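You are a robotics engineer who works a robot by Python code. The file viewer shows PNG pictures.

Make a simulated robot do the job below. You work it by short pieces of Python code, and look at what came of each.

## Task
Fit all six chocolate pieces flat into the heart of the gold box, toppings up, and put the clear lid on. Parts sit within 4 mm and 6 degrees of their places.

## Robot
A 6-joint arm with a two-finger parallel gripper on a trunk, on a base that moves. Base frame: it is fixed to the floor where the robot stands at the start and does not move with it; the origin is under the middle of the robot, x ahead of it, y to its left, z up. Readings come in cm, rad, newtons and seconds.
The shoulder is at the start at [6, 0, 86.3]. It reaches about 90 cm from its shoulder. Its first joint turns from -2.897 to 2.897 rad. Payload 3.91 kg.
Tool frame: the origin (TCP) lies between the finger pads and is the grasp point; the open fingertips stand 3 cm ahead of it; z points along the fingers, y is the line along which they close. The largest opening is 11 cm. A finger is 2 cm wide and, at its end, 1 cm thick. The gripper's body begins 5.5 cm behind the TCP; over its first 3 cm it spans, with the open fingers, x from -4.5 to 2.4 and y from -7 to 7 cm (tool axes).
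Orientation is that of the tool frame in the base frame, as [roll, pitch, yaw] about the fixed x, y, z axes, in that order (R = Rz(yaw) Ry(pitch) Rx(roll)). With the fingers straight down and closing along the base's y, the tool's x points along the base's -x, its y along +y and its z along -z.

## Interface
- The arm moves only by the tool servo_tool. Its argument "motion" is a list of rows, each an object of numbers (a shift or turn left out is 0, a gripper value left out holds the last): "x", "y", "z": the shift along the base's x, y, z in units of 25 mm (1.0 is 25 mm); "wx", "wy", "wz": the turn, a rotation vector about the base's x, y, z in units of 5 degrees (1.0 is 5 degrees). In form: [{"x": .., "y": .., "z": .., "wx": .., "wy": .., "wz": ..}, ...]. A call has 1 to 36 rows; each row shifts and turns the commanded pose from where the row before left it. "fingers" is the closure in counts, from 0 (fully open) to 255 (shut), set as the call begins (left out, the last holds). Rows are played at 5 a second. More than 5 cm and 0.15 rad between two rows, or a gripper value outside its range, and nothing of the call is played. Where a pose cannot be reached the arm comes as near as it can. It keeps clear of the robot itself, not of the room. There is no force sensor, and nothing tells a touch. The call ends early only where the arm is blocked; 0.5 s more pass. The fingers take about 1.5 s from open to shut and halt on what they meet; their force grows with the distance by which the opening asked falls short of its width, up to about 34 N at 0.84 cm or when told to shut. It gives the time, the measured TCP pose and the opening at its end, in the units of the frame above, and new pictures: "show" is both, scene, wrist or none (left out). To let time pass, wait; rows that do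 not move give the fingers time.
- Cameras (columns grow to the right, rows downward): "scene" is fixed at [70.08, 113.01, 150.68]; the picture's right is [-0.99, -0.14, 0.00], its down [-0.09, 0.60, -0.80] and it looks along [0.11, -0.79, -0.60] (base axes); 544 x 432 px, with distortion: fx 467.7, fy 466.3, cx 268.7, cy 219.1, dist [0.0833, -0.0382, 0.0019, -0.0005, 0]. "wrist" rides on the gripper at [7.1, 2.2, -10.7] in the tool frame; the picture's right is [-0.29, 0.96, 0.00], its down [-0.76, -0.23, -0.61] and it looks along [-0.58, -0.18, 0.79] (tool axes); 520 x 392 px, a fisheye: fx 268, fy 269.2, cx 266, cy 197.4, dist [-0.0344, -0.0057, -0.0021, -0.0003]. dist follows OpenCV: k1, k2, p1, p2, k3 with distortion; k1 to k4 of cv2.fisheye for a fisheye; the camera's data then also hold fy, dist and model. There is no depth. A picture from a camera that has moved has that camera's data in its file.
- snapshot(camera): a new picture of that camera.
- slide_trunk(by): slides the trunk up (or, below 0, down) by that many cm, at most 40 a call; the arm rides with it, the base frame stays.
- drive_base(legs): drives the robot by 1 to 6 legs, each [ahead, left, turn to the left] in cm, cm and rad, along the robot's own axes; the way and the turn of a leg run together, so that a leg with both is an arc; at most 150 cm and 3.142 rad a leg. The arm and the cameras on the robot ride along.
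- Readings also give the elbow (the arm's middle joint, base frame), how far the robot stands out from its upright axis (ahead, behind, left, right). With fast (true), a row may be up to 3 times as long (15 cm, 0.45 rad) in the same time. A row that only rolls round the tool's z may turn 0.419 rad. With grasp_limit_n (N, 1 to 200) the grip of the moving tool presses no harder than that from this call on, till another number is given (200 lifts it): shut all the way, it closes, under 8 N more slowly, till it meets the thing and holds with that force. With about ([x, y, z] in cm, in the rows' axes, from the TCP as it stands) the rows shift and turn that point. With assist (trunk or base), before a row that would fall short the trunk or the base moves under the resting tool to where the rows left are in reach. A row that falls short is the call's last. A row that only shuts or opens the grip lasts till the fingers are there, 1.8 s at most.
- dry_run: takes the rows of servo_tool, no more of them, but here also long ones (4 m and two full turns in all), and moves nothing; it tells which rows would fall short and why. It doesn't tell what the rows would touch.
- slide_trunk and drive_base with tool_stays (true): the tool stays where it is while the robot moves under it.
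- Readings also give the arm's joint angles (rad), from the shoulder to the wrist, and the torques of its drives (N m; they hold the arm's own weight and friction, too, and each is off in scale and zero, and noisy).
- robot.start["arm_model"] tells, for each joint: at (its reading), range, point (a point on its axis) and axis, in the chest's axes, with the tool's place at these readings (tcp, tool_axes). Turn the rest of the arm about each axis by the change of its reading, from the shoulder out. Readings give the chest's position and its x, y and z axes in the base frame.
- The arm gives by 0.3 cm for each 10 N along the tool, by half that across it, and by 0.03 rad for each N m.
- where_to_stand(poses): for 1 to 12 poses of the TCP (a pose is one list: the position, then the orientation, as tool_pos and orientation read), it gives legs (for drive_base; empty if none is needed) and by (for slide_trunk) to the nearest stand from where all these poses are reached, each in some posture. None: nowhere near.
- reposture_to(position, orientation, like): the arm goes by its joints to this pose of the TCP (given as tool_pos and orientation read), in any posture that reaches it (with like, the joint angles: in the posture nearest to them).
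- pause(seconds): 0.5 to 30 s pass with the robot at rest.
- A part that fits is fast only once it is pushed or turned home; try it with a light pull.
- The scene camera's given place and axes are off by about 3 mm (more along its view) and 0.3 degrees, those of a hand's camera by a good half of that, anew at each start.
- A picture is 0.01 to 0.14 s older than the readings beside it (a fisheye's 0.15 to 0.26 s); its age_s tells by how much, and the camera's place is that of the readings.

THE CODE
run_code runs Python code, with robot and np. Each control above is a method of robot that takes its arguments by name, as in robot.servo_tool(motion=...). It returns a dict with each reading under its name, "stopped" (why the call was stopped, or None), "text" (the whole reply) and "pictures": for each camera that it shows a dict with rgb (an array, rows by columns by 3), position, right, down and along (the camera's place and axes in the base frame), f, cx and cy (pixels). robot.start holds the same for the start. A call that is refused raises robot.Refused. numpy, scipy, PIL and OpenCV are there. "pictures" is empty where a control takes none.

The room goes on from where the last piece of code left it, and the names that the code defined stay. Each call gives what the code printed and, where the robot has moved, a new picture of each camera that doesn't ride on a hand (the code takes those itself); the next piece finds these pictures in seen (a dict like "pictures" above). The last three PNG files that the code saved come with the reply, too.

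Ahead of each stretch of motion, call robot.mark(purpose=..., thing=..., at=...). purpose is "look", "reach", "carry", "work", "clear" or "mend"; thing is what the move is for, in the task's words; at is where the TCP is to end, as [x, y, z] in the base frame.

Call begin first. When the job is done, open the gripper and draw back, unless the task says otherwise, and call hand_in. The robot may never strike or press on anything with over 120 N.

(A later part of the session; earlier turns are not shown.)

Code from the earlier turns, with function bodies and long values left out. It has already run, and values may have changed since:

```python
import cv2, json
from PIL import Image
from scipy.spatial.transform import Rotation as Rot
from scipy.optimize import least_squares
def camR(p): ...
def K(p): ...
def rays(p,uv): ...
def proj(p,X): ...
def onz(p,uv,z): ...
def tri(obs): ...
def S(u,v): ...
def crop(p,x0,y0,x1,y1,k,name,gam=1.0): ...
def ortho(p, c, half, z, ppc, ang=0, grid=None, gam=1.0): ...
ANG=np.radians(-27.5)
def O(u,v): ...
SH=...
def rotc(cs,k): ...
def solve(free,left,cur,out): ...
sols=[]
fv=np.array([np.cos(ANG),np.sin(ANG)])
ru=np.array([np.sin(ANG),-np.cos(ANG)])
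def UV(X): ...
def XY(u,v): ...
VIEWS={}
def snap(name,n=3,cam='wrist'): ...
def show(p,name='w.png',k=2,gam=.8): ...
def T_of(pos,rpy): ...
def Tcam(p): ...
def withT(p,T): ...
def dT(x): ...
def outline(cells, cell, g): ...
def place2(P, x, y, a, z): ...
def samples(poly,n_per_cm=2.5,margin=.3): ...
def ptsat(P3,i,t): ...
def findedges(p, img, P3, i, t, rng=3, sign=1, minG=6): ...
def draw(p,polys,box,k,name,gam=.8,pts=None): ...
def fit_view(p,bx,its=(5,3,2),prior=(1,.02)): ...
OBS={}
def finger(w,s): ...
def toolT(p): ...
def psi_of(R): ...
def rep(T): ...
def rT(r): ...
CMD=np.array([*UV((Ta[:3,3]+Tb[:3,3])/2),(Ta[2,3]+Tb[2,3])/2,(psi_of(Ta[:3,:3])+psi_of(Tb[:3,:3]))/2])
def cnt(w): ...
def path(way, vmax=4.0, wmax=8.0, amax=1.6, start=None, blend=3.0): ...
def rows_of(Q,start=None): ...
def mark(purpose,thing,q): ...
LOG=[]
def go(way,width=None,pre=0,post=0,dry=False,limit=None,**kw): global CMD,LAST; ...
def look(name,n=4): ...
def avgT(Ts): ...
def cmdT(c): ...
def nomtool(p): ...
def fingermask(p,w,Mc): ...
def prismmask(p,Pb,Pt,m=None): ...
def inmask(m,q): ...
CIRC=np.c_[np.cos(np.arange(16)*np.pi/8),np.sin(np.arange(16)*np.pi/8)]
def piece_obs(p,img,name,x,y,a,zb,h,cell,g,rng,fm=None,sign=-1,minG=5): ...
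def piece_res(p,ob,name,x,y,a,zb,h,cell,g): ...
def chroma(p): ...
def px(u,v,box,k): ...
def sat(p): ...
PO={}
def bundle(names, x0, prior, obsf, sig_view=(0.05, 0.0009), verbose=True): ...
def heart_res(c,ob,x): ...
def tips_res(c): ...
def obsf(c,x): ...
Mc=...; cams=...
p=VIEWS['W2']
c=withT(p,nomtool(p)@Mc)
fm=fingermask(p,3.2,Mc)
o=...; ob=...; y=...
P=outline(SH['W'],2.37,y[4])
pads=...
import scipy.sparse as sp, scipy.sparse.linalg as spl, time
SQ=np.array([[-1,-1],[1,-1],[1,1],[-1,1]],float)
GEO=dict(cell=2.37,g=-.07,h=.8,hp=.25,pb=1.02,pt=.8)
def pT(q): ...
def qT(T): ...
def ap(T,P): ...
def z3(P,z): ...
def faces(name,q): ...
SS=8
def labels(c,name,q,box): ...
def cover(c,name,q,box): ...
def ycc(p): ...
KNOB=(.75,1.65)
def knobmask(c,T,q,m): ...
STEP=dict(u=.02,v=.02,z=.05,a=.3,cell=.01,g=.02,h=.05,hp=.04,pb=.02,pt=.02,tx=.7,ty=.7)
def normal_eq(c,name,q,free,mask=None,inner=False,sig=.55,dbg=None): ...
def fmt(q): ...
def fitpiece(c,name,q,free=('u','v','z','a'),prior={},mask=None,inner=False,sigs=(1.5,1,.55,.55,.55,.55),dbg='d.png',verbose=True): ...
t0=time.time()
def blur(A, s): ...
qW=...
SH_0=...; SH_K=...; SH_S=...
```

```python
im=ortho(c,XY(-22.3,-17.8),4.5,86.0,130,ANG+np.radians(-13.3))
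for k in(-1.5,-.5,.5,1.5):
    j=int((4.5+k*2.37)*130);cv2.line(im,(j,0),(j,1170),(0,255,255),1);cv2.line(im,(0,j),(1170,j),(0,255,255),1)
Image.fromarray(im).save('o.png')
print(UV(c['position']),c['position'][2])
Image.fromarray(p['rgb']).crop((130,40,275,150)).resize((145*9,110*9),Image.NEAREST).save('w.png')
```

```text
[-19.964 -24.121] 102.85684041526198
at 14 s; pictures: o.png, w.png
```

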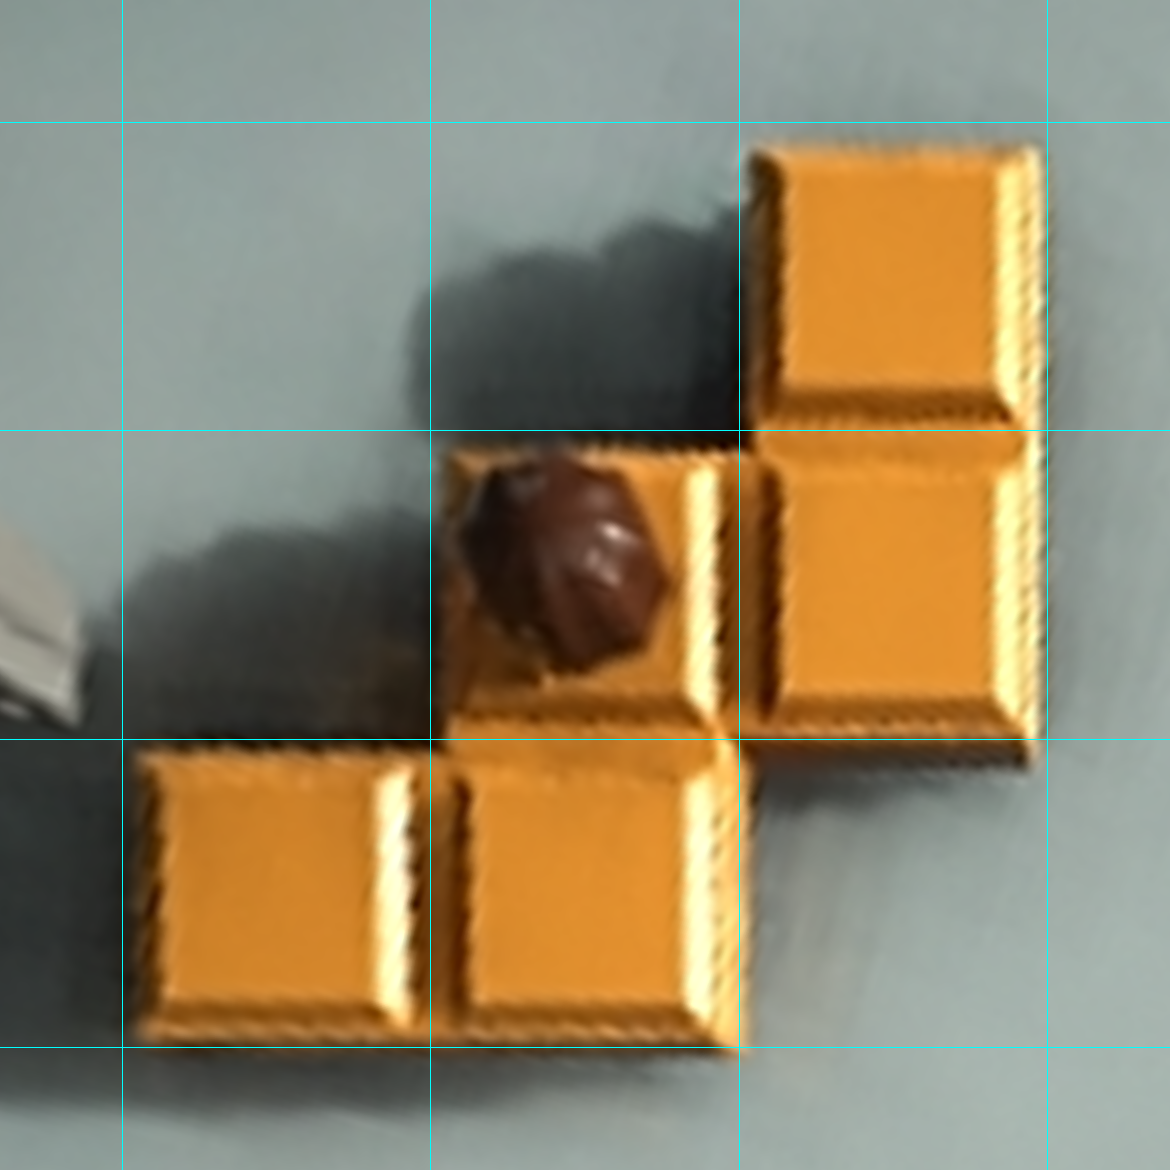

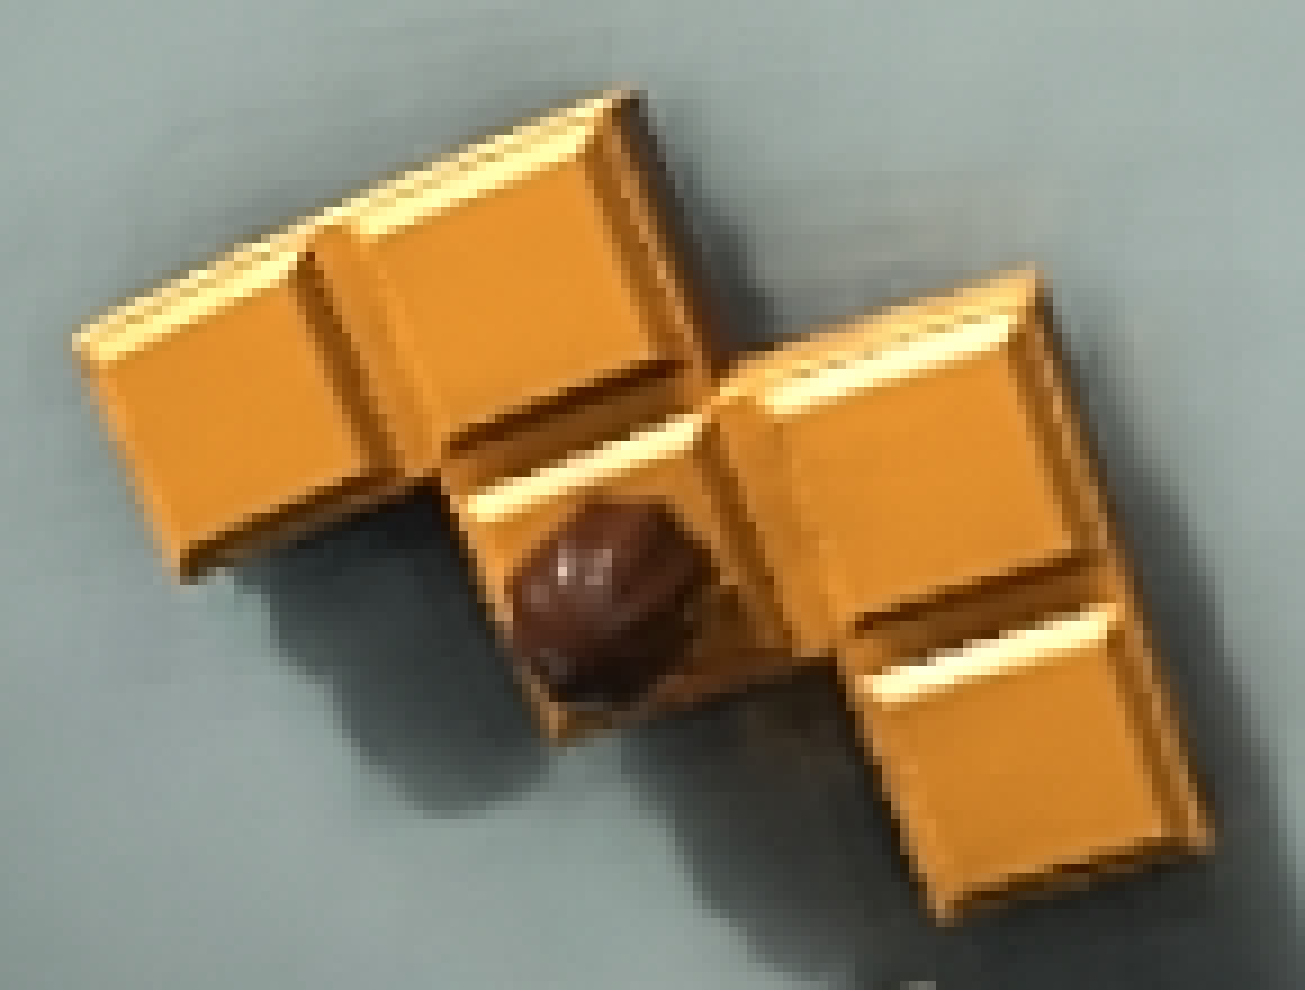

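```python
def faces(name,q):
    P=outline(SH[name],q['cell'],q['g']);B,Tp=z3(P,0),z3(P,q['h']);F=[]
    for j in range(len(P)):
        k=(j+1)%len(P);F.append((0,np.array([B[j],B[k],Tp[k],Tp[j]])))
    F.append((1,Tp));cs=set(SH[name]);pb=min(q['pb'],q['cell']/2+q['g']-.005)
    for cc in SH[name]:
        o=np.array(cc)*q['cell']
        for d in((1,0),(0,1),(-1,0),(0,-1)):
            nb=(cc[0]+d[0],cc[1]+d[1]) in cs
            if nb and sum(d)<0: continue
            e=q['cell']-pb if nb else q['cell']/2+q['g'];d=np.array(d);t=np.array([-d[1],d[0]])
            F.append((1.5,z3(np.array([o+d*pb-t*pb,o+d*e-t*pb,o+d*e+t*pb,o+d*pb+t*pb]),q['h'])))
        b=z3(SQ*pb+o,q['h']);t=z3(SQ*q['pt']+o,q['h']+q['hp'])
        for j in range(4):
            k=(j+1)%4;F.append((2,np.array([b[j],b[k],t[k],t[j]])))
        F.append((3,t))
    return F
SH_K,SH_S,SH_0=1.2,1,.6
qW=fitpiece(c,'W',dict(u=-22.32,v=-17.85,z=85.0,a=-13.6,hp=.18,h=.8,pb=1.03,g=-.08),free=('u','v','z','a','g','h','hp','pb','pt'),prior={'hp':(.2,.1),'h':(.8,.3)},mask=fm,sigs=(.8,)*4+(.55,)*10)
for SH_K,SH_S,SH_0 in((0,1,.35),(.5,1,.35),(1,1,.35),(1,1,.55),(1.5,1,.55),(.6,1.5,.45),(1.5,1,.7),(2.5,1,.7)):
    print(SH_K,SH_S,SH_0,np.round(normal_eq(c,'W',qW,('u',),fm)[2],2))
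SH_K,SH_S,SH_0=1.2,1,.6
```

```text
W u=-22.337(0.001) v=-17.802(0.003) z=84.849(0.022) a=-13.746(0.026) g=-0.086(0.002) h=0.970(0.024) hp=0.171(0.009) pb=1.014(0.002) pt=0.818(0.001) rms [9.8 2.4 2.6] last step 0.39
0 1 0.35 [10.04  2.44  2.49]
0.5 1 0.35 [11.39  2.43  2.59]
1 1 0.35 [13.02  2.48  2.71]
1 1 0.55 [10.05  2.44  2.59]
1.5 1 0.55 [10.91  2.48  2.69]
0.6 1.5 0.45 [10.71  2.47  2.65]
1.5 1 0.7 [9.68 2.46 2.6 ]
2.5 1 0.7 [10.83  2.55  2.8 ]
at 14 s; pictures: d.png
```

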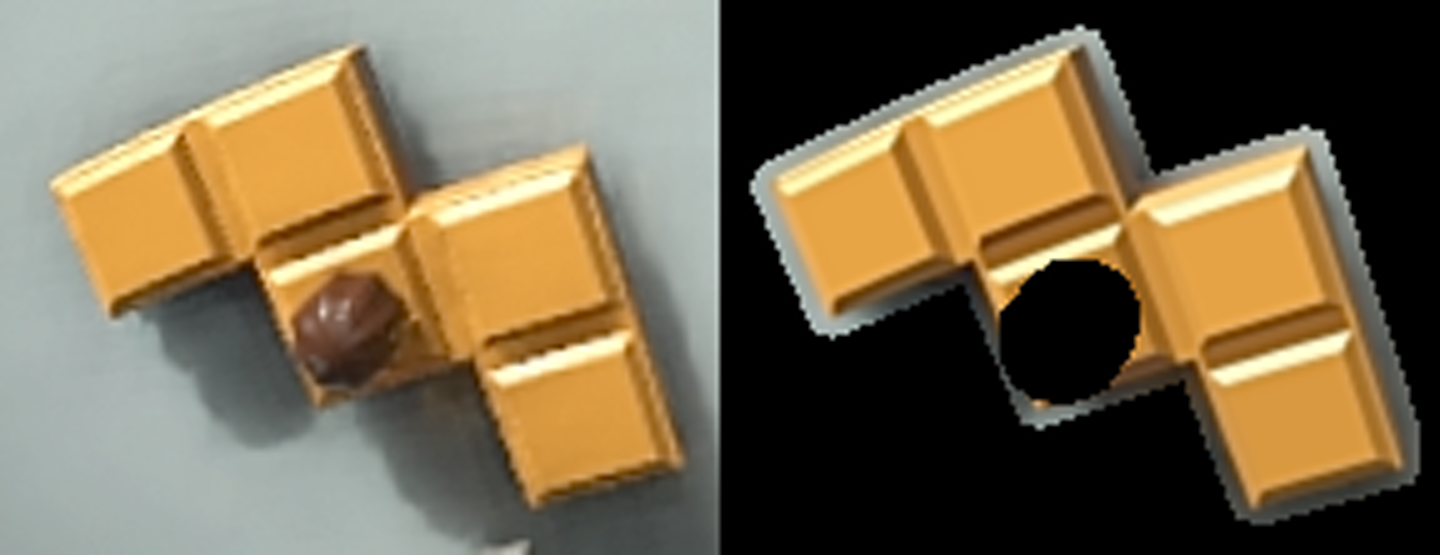

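```python
GEO=dict(cell=2.37,g=-.086,h=.98,hp=.18,pb=1.015,pt=.818)
FIT={}
FIT['W2','W']=(c,fitpiece(c,'W',{k:qW[k] for k in 'uvza'},mask=fm,sigs=(.55,)*4,dbg=None))
for nm,w in(('W1',3.2),('a0',11)):
    FIT[nm,'W']=(cams[nm],fitpiece(cams[nm],'W',dict(u=-26.8,v=-20.5,z=84.85,a=-13.5),mask=fingermask(VIEWS[nm],w,Mc),sigs=(1.5,1.5,1,1,.55,.55,.55,.55),dbg=None))
FIT['sc','W']=(cams['sc'],fitpiece(cams['sc'],'W',dict(u=-26.8,v=-20.5,z=84.85,a=-13.5),free=('u','v','a'),sigs=(1.5,1.5,1,1,.55,.55,.55,.55),dbg=None))
def virt(nm,name):
    cc,q=FIT[nm,name];P=z3(np.array(SH[name],float),0);return P,proj(cc,ap(pT(q),P*q['cell']+[0,0,1.1]))
def vres(c,nm,name,cell,**q):
    P,uv=virt(nm,name);return (proj(c[nm],ap(pT(q),P*cell+[0,0,1.1]))-uv).ravel()
def obsf(c,x):
    R=[heart_res(c[n],OBS[n],x)/.5 for n in('a0','a1','sc')]
    R+=[vres(c,n,'W',x['cell'],u=x['u'],v=x['v'],z=x['zt'],a=x['a'])/sg for n,sg in(('a0',.15),('W1',.12),('sc',.25))]
    R+=[vres(c,'W2','W',x['cell'],u=x['u2'],v=x['v2'],z=x['zt'],a=x['a2'])/.12]
    return np.concatenate(R+[tips_res(c['tool'])])
x,cams,Mc=bundle(['a0','a1','W1','W2','sc'],dict(bu=.2,bv=-11,ba=-.5,bz=86.5,cell=2.36,gb=.04,u=-26.8,v=-20.5,a=-12.8,zt=85,u2=-22.3,v2=-17.8,a2=-13.7),{},obsf)
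cc,q=FIT['sc','W'];T=pT(q)
a=draw(cc,[(ap(T,z3(CIRC*.65,z)),(0,255,255)) for z in(1.16,2.16,2.66)],(220,355,250,390),22,None,.6)
cc,q=FIT['W2','W'];T=pT(q)
b=draw(cc,[(ap(T,z3(CIRC*.65,z)),(0,255,255)) for z in(1.16,2.16,2.66)],(182,88,217,123),22,None,.6)
Image.fromarray(np.hstack([a,b])).save('d.png')
```

```text
W u=-22.337(0.001) v=-17.800(0.002) z=84.834(0.007) a=-13.769(0.026) rms [9.9 2.4 2.6] last step 0.07
W u=-26.726(0.005) v=-20.534(0.003) z=84.926(0.016) a=-12.915(0.045) rms [9.6 2.3 2.1] last step 0.41
W u=-26.774(0.011) v=-20.542(0.009) z=84.957(0.026) a=-12.684(0.115) rms [9.1 2.5 1.3] last step 0.19
W u=-26.486(0.006) v=-20.451(0.006) a=-12.771(0.102) rms [6.4 1.1 1.2] last step 0.14
bu=0.311(0.063) bv=-10.855(0.090) ba=-0.479(0.128) bz=86.001(0.152) cell=2.387(0.010) gb=0.047(0.008) u=-26.814(0.066) v=-20.513(0.052) a=-12.866(0.155) zt=84.744(0.122) u2=-22.365(0.060) v2=-17.749(0.064) a2=-13.761(0.151)
mount [-0.11   0.006 -0.104] [0.066 0.121 0.007] sd [0.038 0.035 0.058] [0.108 0.121 0.093]
scene [ 0.185  0.133 -0.418] [-0.165  0.346  0.143]
  a0 [ 0.088  0.058 -0.004] [-0.023  0.028 -0.001]
  a1 [-0.113 -0.044  0.043] [ 0.006 -0.032 -0.002]
  W1 [0.011 0.001 0.001] [ 0.001  0.004 -0.009]
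  W2 [-0.    0.   -0.04] [0.003 0.003 0.   ]
at 14 s; pictures: d.png
```

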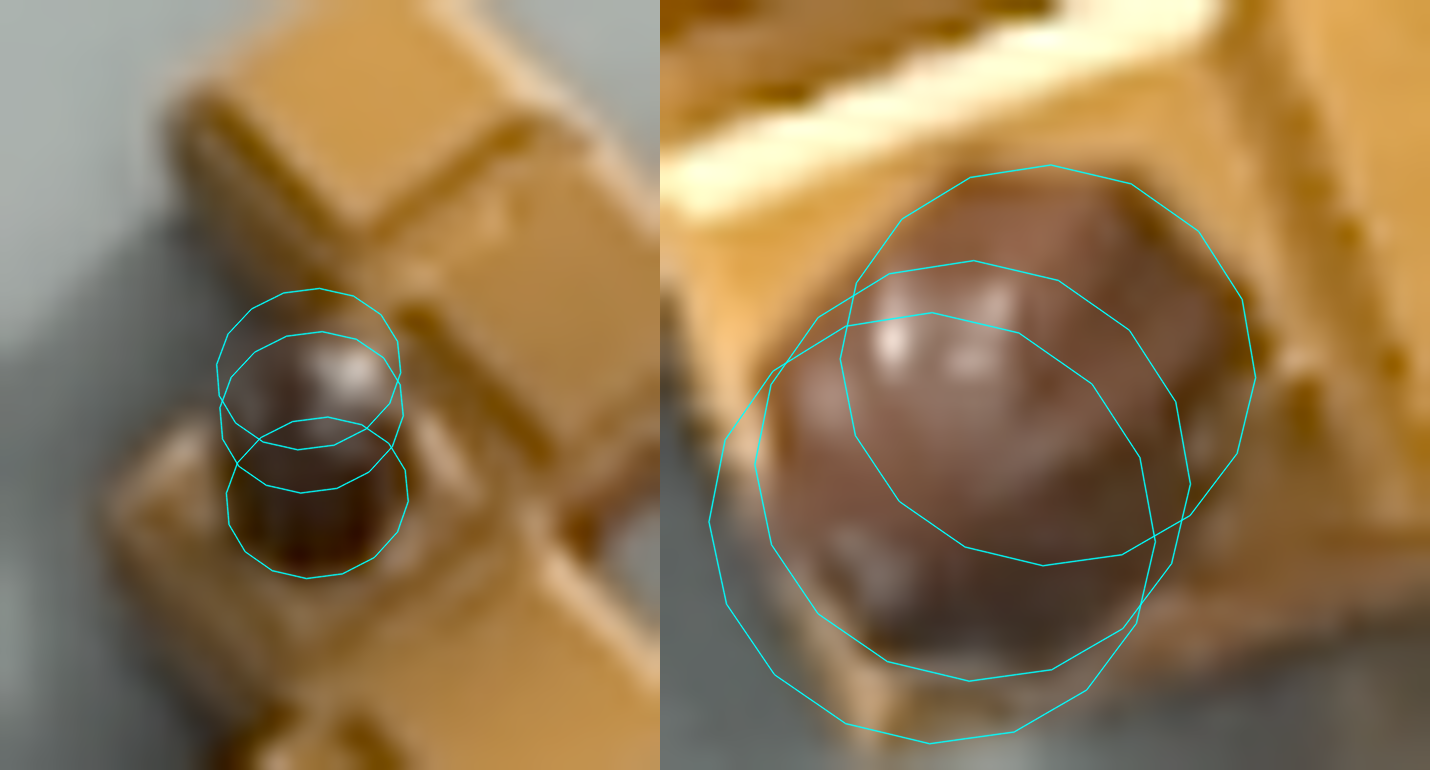

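```python
GEO['cell']=2.387
tg=(-22.37,-17.75,89.15,76.2)
mark('reach','orange chocolate piece',tg)
go([(-22.37,-17.75,91.4,76.2),tg],blend=1.2,vmax=2.0,amax=.9)
p=look('W3')
c=withT(p,nomtool(p)@Mc)
q=fitpiece(c,'W',dict(u=-22.36,v=-17.75,z=84.75,a=-13.76),mask=fingermask(p,3.2,Mc),sigs=(1.5,1,.55,.55,.55,.55))
FIT['W3','W']=(c,q)
def inhand(c,q):
    Th=Mc@np.linalg.inv(Tcam(c))@pT(q);print(' piece origin in tool',Th[:3,3],'piece z in tool (deg)',np.degrees(Th[:2,2]),'yaw',np.degrees(np.arctan2(Th[1,0],Th[0,0])).round(2));return Th
inhand(c,q);
```

```text
rows 6 stopped None t 15.4 width 3.36 
 cmd [-22.37 -17.75  89.15  76.2 ] 
 got uv [-22.245 -17.668] z 89.270 psi 76.06 tilt(u,v) [ 0.228 -0.033] 
 q [-0.731, 0.625, 0.0, 1.878, -0.003, 0.641, -0.593] tau [-1.19, -13.44, -0.09, -4.15, -0.02, 0.09, 0.06] chest z 107.21
 cam->tool uv [-22.235 -17.768] z 89.073 psi 76.12 tilt(u,v) [ 0.312 -0.183]
W u=-22.440(0.008) v=-17.669(0.010) z=84.347(0.028) a=-14.184(0.110) rms [25.   5.8  6.6] last step 0.94
 piece origin in tool [-0.23  -0.003  4.824] piece z in tool (deg) [0.288 0.04 ] yaw 0.28
at 15 s; pictures: scene, d.png
```

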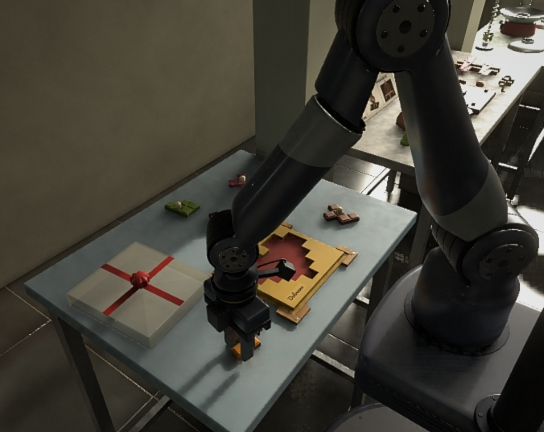

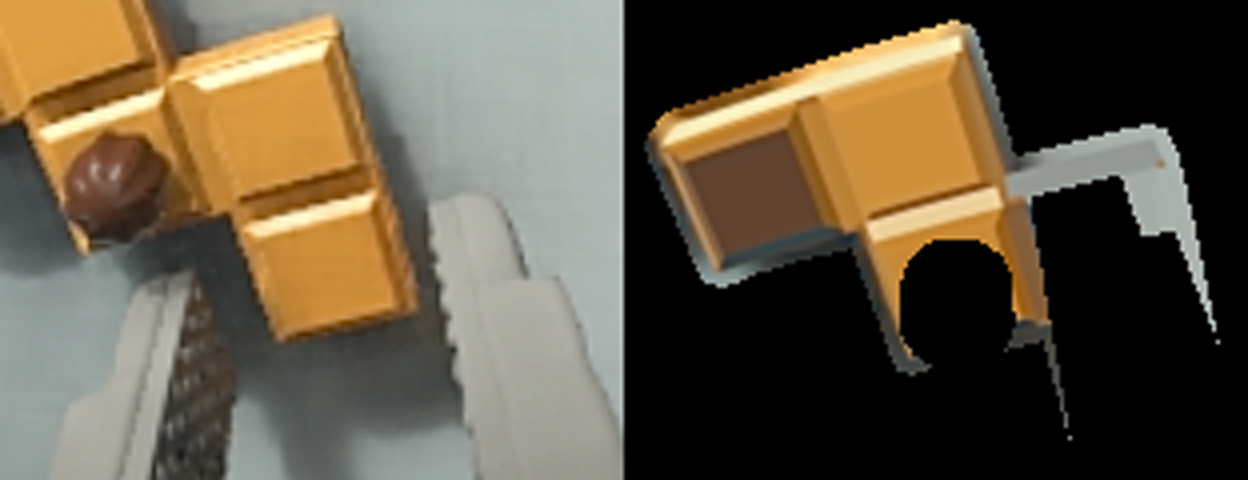

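```python
pa=VIEWS['W3']
r=robot.pause(seconds=1.0);print(r['t'])
pb=look('W3b');show(pb,'w.png')
cb=withT(pb,nomtool(pb)@Mc)
Image.fromarray(np.hstack([ortho(c,XY(-22,-17),13,85.9,26,ANG),ortho(cb,XY(-22,-17),13,85.9,26,ANG)])).save('o.png')
s2=snap('s2',4,'scene');crop(s2,170,280,310,410,8,'sc.png',.55)
```

```text
16.4
 cam->tool uv [-22.281 -17.719] z 89.285 psi 76.23 tilt(u,v) [ 0.275 -0.071]
at 16 s; pictures: scene, w.png, o.png, sc.png
```

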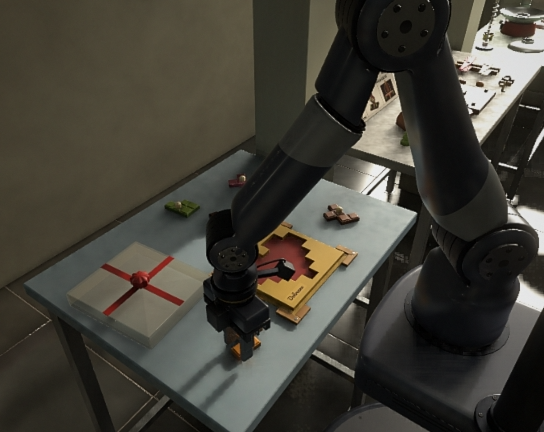

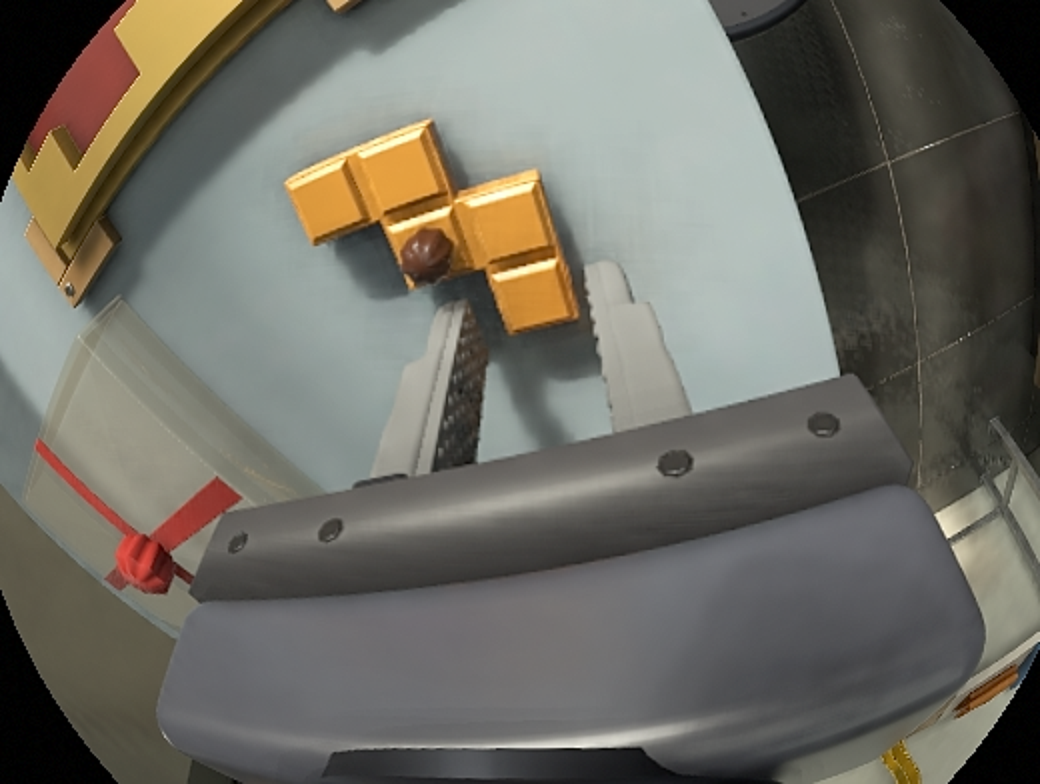

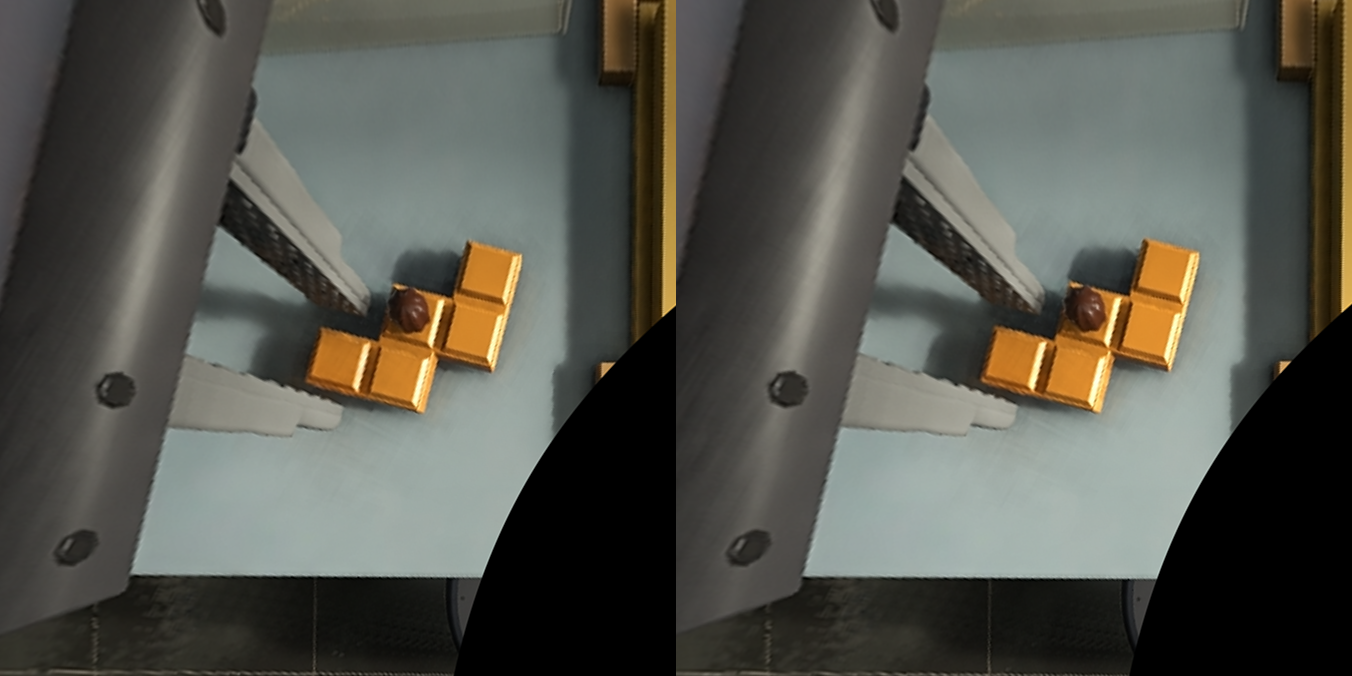

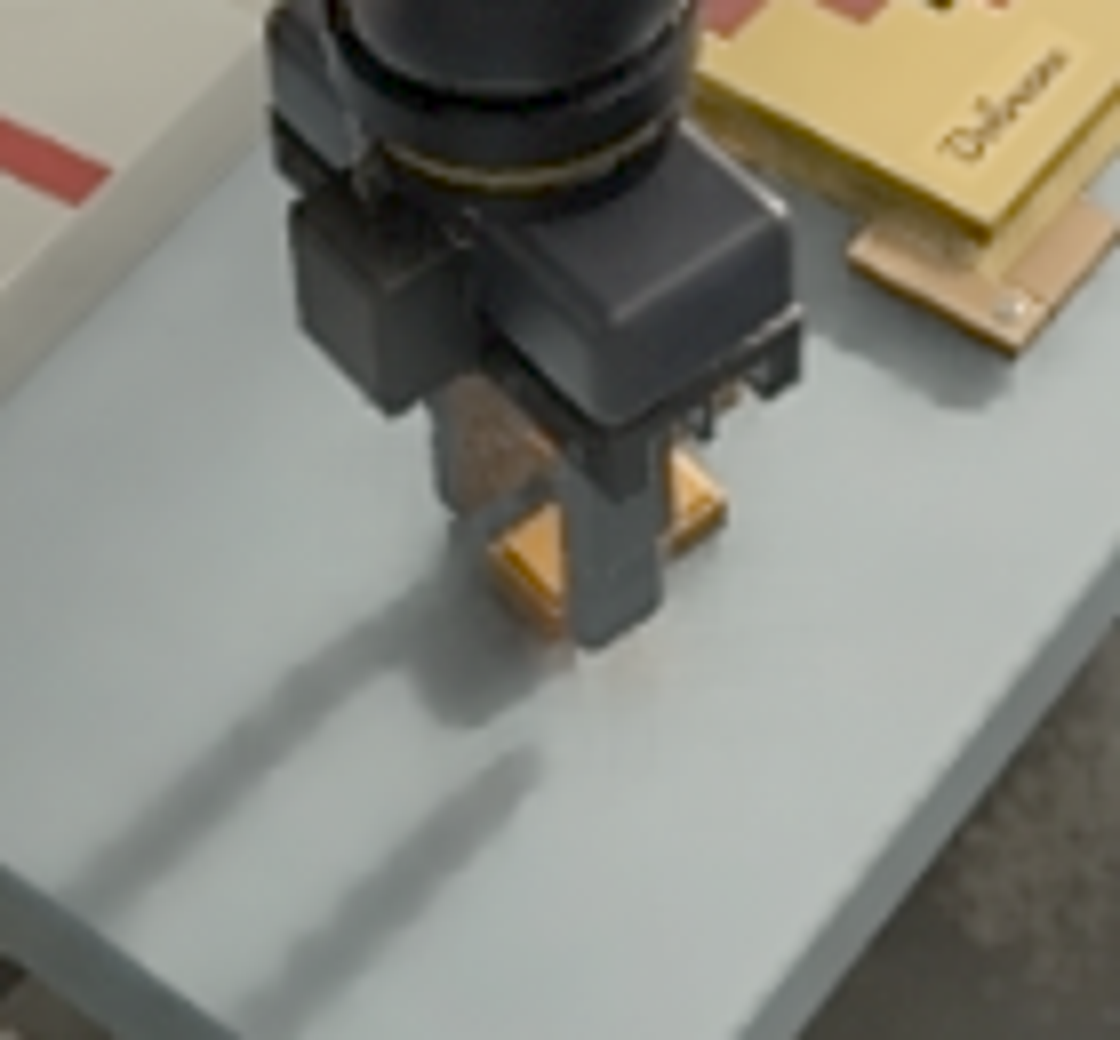

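```python
def camof(*ps):
    return withT(ps[-1],avgT([t for p in ps for t in (toolT(p),rT(p['tool']))]+[cmdT(ps[-1]['cmd'])])@Mc)
c=camof(pa,pb)
q=fitpiece(c,'W',dict(u=-19.05,v=-15.9,z=84.75,a=-13.8),mask=fingermask(pb,3.2,Mc),sigs=(2,2,1.5,1.5,1,1,.55,.55,.55,.55))
FIT['W3','W']=(c,q);Th=inhand(c,q)
q2=fitpiece(c,'W',q,free=('u','v','z','a','g','h','hp','pb','pt'),mask=fingermask(pb,3.2,Mc),sigs=(.55,)*6,dbg=None)
```

```text
W u=-19.152(0.001) v=-16.125(0.003) z=84.647(0.006) a=-14.671(0.025) rms [11.2  2.7  2.8] last step 0.11
 piece origin in tool [ 2.635 -2.293  4.572] piece z in tool (deg) [0.218 0.012] yaw 0.81
W u=-19.153(0.002) v=-16.122(0.003) z=84.587(0.024) a=-14.696(0.025) g=-0.090(0.002) h=1.036(0.024) hp=0.181(0.008) pb=1.015(0.002) pt=0.827(0.001) rms [11.   2.6  2.8] last step 0.21
at 16 s; pictures: d.png
```

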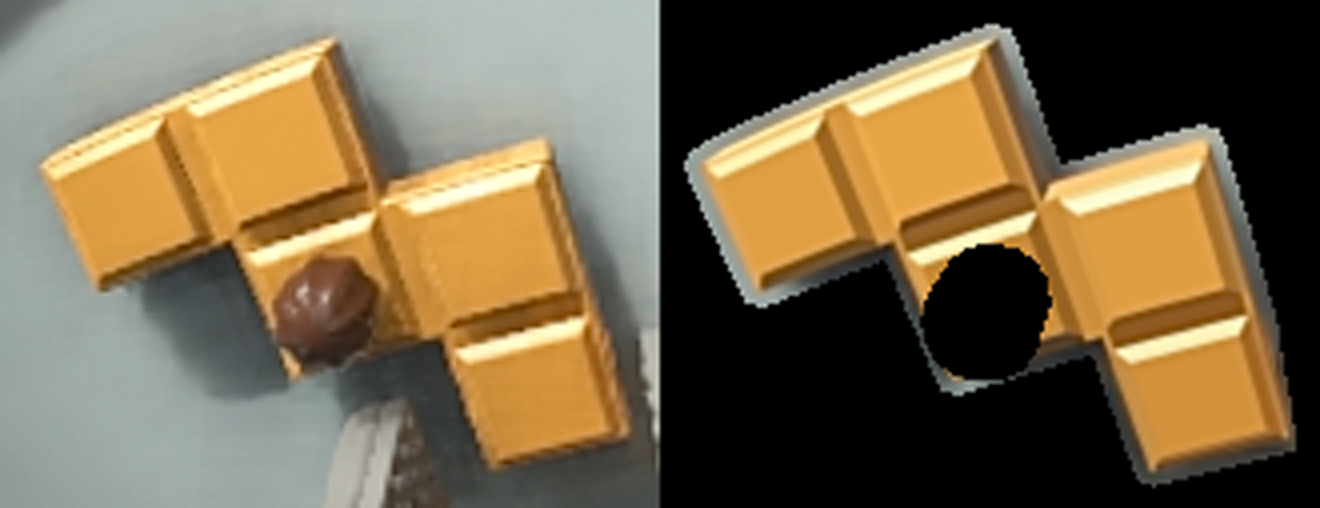

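```python
GEO.update(h=1.0,g=-.088,pt=.823)
def tooldelta(dx,dy):
    R=cmdT(CMD)[:3,:3];d=R@[dx,dy,0];return np.array([d[:2]@ru,d[:2]@fv])
w1=(*(CMD[:2]+tooldelta(.3,-2.3)),89.6,75.7)
tg=(*(CMD[:2]+tooldelta(2.635,-2.293)),88.98,75.3)
mark('mend','orange chocolate piece',tg)
go([w1,tg],blend=1.0,vmax=1.5,amax=.7)
p=look('W4');c=camof(p)
q=fitpiece(c,'W',q,mask=fingermask(p,3.2,Mc),sigs=(1.5,1,.55,.55,.55,.55));FIT['W4','W']=(c,q);Th=inhand(c,q)
```

```text
rows 6 stopped None t 18.0 width 3.41 
 cmd [-19.264 -16.152  88.98   75.3  ] 
 got uv [-19.273 -16.144] z 89.290 psi 75.20 tilt(u,v) [-0.134 -0.059] 
 q [-0.637, 0.614, 0.0, 1.899, 0.005, 0.627, -0.681] tau [-0.08, -11.6, 0.08, -2.36, -0.03, 0.11, -0.05] chest z 107.21
 cam->tool uv [-19.276 -16.243] z 89.163 psi 75.30 tilt(u,v) [ 0.01 -0.09]
W u=-19.186(0.011) v=-15.986(0.010) z=84.119(0.032) a=-16.321(0.119) rms [28.8  8.2 10.3] last step 0.58
 piece origin in tool [ 0.035 -0.214  5.025] piece z in tool (deg) [-0.027  0.059] yaw 1.59
at 18 s; pictures: scene, d.png
```

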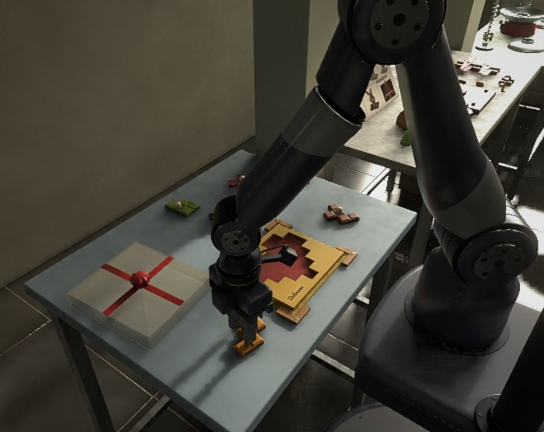

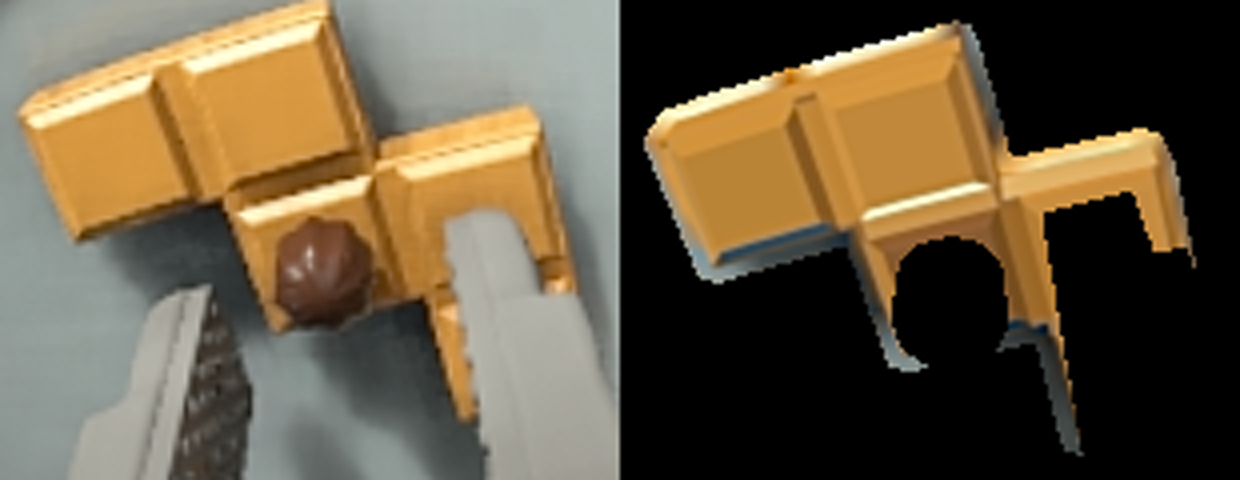

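```python
def coarse(c,name,q,mask,du=1.2,da=6,z=None):
    # seed from the colour silhouette is not always possible; try a grid of starts and keep the best match
    best=[]
    for a in np.arange(-du,du+.01,.3):
        for b in np.arange(-du,du+.01,.3):
            qq={**GEO,**q,'u':q['u']+a,'v':q['v']+b}
            cc={**c,'rgb':cv2.GaussianBlur(c['rgb'],(0,0),1.9)}
            best.append((np.linalg.norm(normal_eq(cc,name,qq,('u',),mask,False,2.)[2]*np.array([1,2,2])),a,b))
    best.sort();return {**q,'u':q['u']+best[0][1],'v':q['v']+best[0][2]}
fm=fingermask(p,3.2,Mc)
q=fitpiece(c,'W',dict(u=-18.55,v=-16.2,z=84.7,a=-14.7),mask=fm,sigs=(2,2,1.5,1.5,1,1,.55,.55,.55,.55));Th=inhand(c,q)
q3=fitpiece(c,'W',q,free=('u','v','z','a','tx','ty'),mask=fm,sigs=(.55,)*8,dbg=None);inhand(c,q3)
crop(seen['scene'],215,300,285,370,14,'sc.png',.55)
crop(p,170,80,350,240,7,'w.png',.8)
for cm,r in LOG: print(cm,r['joint torques'],r['tool_pos'][2])
```

```text
W u=-18.519(0.003) v=-16.301(0.003) z=84.656(0.009) a=-15.087(0.032) rms [11.4  2.4  2.6] last step 0.03
 piece origin in tool [ 0.761 -0.079  4.487] piece z in tool (deg) [-0.027  0.059] yaw 0.35
W u=-18.519(0.004) v=-16.310(0.004) z=84.656(0.009) a=-14.975(0.050) tx=-0.406(0.173) ty=0.026(0.129) rms [11.4  2.4  2.6] last step 0.04
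 piece origin in tool [ 0.763 -0.069  4.488] piece z in tool (deg) [-0.106 -0.34 ] yaw 0.24
[-26.2 -20.2  97.5  81. ] [-0.76, -11.76, -0.12, -5.09, 0.05, 0.0, 0.04] 97.64
[-26.6  -20.55  92.    77.  ] [-1.01, -12.32, -0.08, -4.48, 0.02, 0.11, 0.04] 92.04
[-22.37 -17.75  89.15  76.2 ] [-1.19, -13.44, -0.09, -4.15, -0.02, 0.09, 0.06] 89.27
[-19.264 -16.152  88.98   75.3  ] [-0.08, -11.6, 0.08, -2.36, -0.03, 0.11, -0.05] 89.29
at 18 s; pictures: d.png, sc.png, w.png
```

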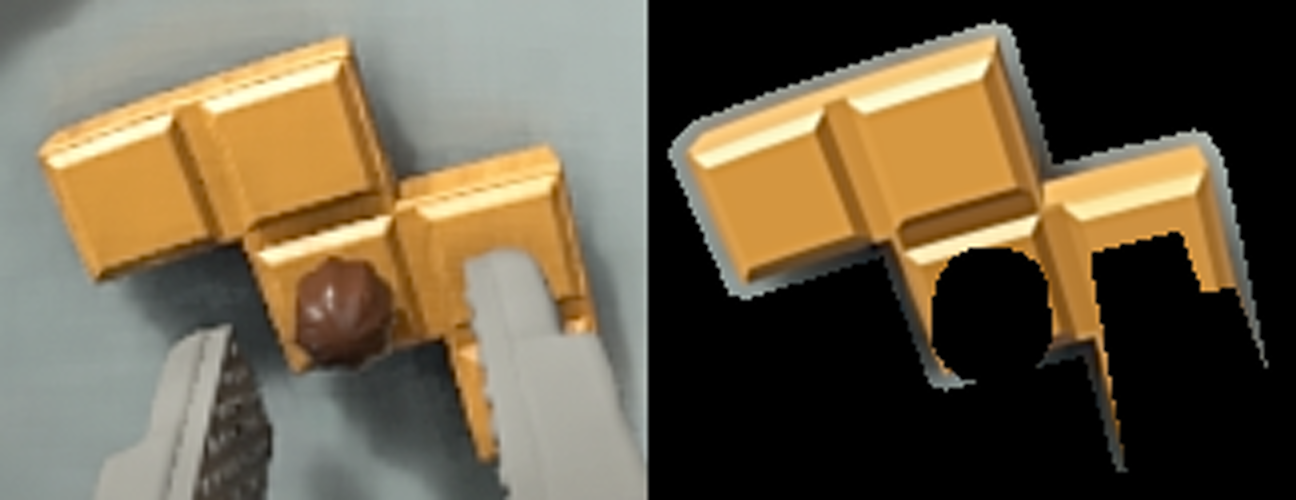

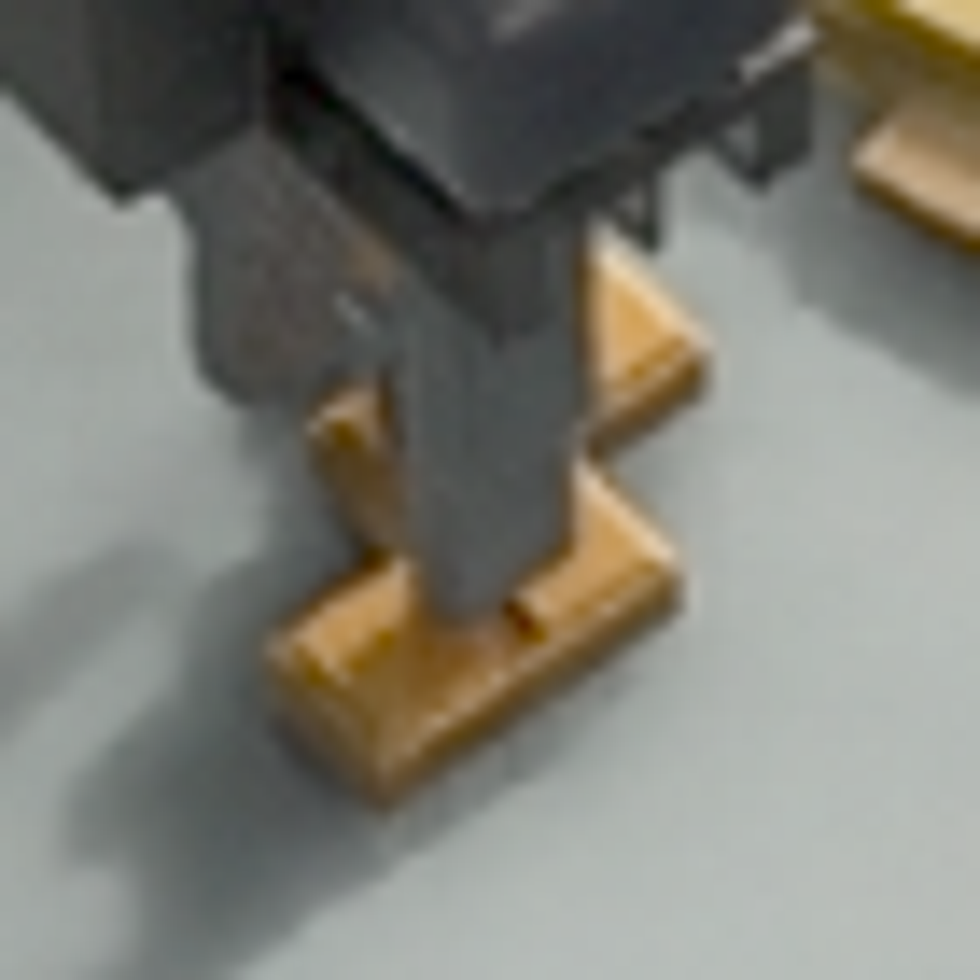

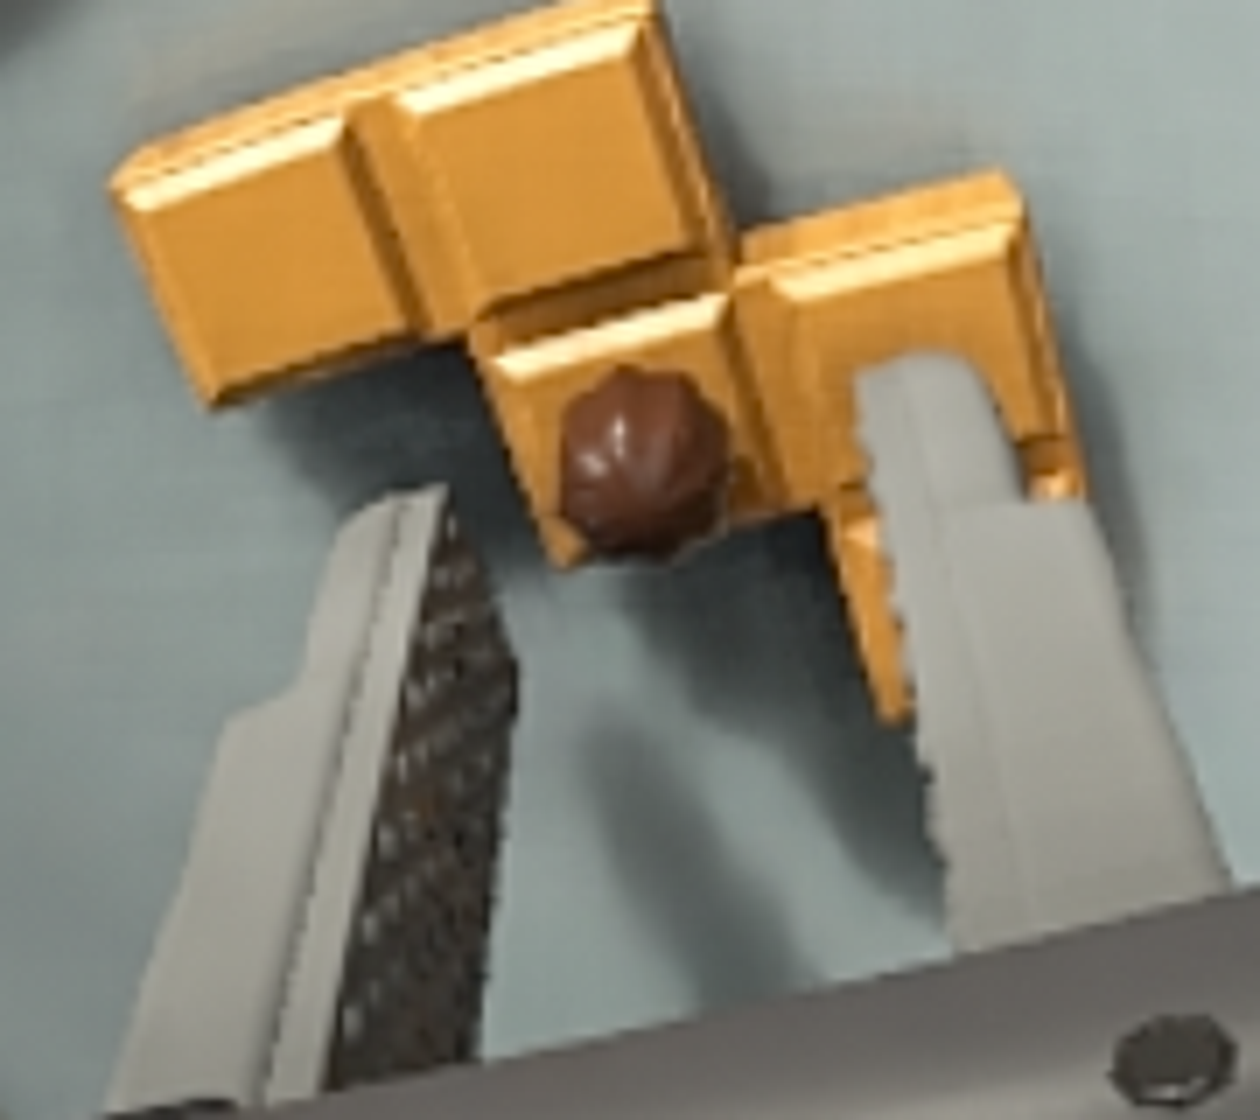

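```python
w1=(*(CMD[:2]+tooldelta(.05,0)),89.5,75.2)
tg=(*(CMD[:2]+tooldelta(.76,-.08)),89.3,75.0)
mark('mend','orange chocolate piece',tg)
go([w1,tg],blend=.3,vmax=.5,amax=.4)
p=look('W5');c=camof(p)
q=fitpiece(c,'W',q,mask=fm,sigs=(1.5,1,.55,.55,.55,.55),dbg=None);Th=inhand(c,q)
if abs(Th[0,3])<.25 and abs(Th[1,3])<.25:
    mark('reach','orange chocolate piece',tg)
    go([],width=0,post=1,limit=18)
    p=look('W6');c=camof(p);fm=fingermask(p,1.25,Mc)
    q=fitpiece(c,'W',q,mask=fm,sigs=(1.5,1,.55,.55,.55,.55));Th=inhand(c,q)
```

```text
rows 4 stopped None t 19.1 width 3.38 
 cmd [-18.509 -16.267  89.3    75.   ] 
 got uv [-18.427 -16.21 ] z 89.330 psi 74.86 tilt(u,v) [ 0.175 -0.012] 
 q [-0.625, 0.6, 0.0, 1.916, 0.0, 0.625, -0.682] tau [-0.33, -12.02, -0.11, -3.15, 0.01, -0.02, 0.03] chest z 107.21
 cam->tool uv [-18.49 -16.26] z 89.273 psi 74.84 tilt(u,v) [ 0.118 -0.206]
W u=-18.398(0.004) v=-16.193(0.004) z=84.550(0.013) a=-15.461(0.043) rms [12.7  2.9  3.1] last step 1.78
 piece origin in tool [ 0.052 -0.074  4.752] piece z in tool (deg) [0.113 0.045] yaw 0.36
rows 1 stopped None t 20.8 width 1.29 
 cmd [-18.509 -16.267  89.3    75.   ] 
 got uv [-18.422 -16.219] z 89.330 psi 74.75 tilt(u,v) [-0.22  -0.153] 
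 q [-0.621, 0.6, 0.0, 1.918, 0.009, 0.623, -0.691] tau [-0.26, -12.71, -0.12, -3.65, 0.1, 0.06, -0.01] chest z 107.21
 cam->tool uv [-18.488 -16.122] z 89.335 psi 74.81 tilt(u,v) [-0.205 -0.257]
W u=-18.469(0.003) v=-16.203(0.003) z=84.688(0.008) a=-14.972(0.031) rms [11.7  2.5  2.9] last step 0.05
 piece origin in tool [ 0.012 -0.015  4.633] piece z in tool (deg) [-0.101  0.169] yaw -0.18
at 21 s; pictures: scene, d.png
```

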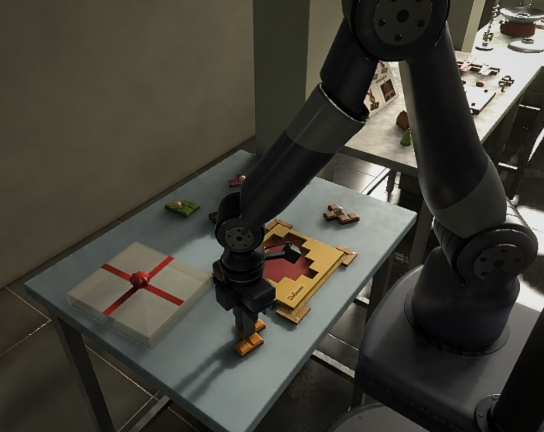

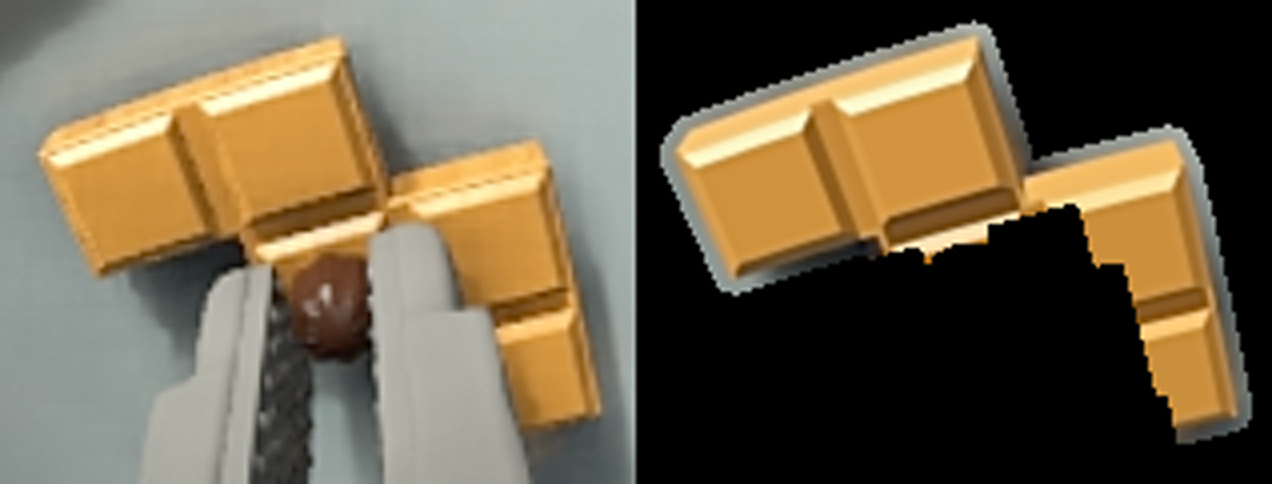

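```python
SOL=sols[0];BOX=dict(x)
def goal(name,B,off=(0,0)):
    (cx,cy),k=SOL[name];a=np.radians(B['ba']);d=np.array([cx-3,cy-3])*B['cell']+off
    return dict(u=B['bu']+d[0]*np.cos(a)-d[1]*np.sin(a),v=B['bv']+d[0]*np.sin(a)+d[1]*np.cos(a),a=B['ba']+90*k)
wrap=lambda a:(a+180)%360-180
g=goal('W',BOX);print(g);HOLD=Th
tg=(g['u'],g['v'],91.8,CMD[3]+wrap(g['a']-q['a']))
way=[(CMD[0],CMD[1],93.6,CMD[3]-8),(tg[0],tg[1],93.6,tg[3]+4),tg]
go(way,dry=True,blend=2.5)
mark('carry','orange chocolate piece',tg)
go(way,blend=2.5)
p=look('W7');show(p)
```

```text
{'u': np.float64(2.657919526443243), 'v': np.float64(-15.648975288021084), 'a': np.float64(179.52126360289128)}
24 every row is in reach
rows 24 stopped None t 26.5 width 1.29 
 cmd [  2.658 -15.649  91.8   -90.507] 
 got uv [  2.612 -15.63 ] z 91.850 psi -90.33 tilt(u,v) [ 0.286 -0.093] 
 q [0.01, 0.426, 0.0, 2.103, -0.009, 0.614, 1.574] tau [-0.9, -10.08, -0.08, -3.33, 0.06, -0.03, 0.0] chest z 107.27
 cam->tool uv [  2.571 -15.77 ] z 92.020 psi -90.48 tilt(u,v) [ 0.294 -0.099]
at 27 s; pictures: scene, w.png
```

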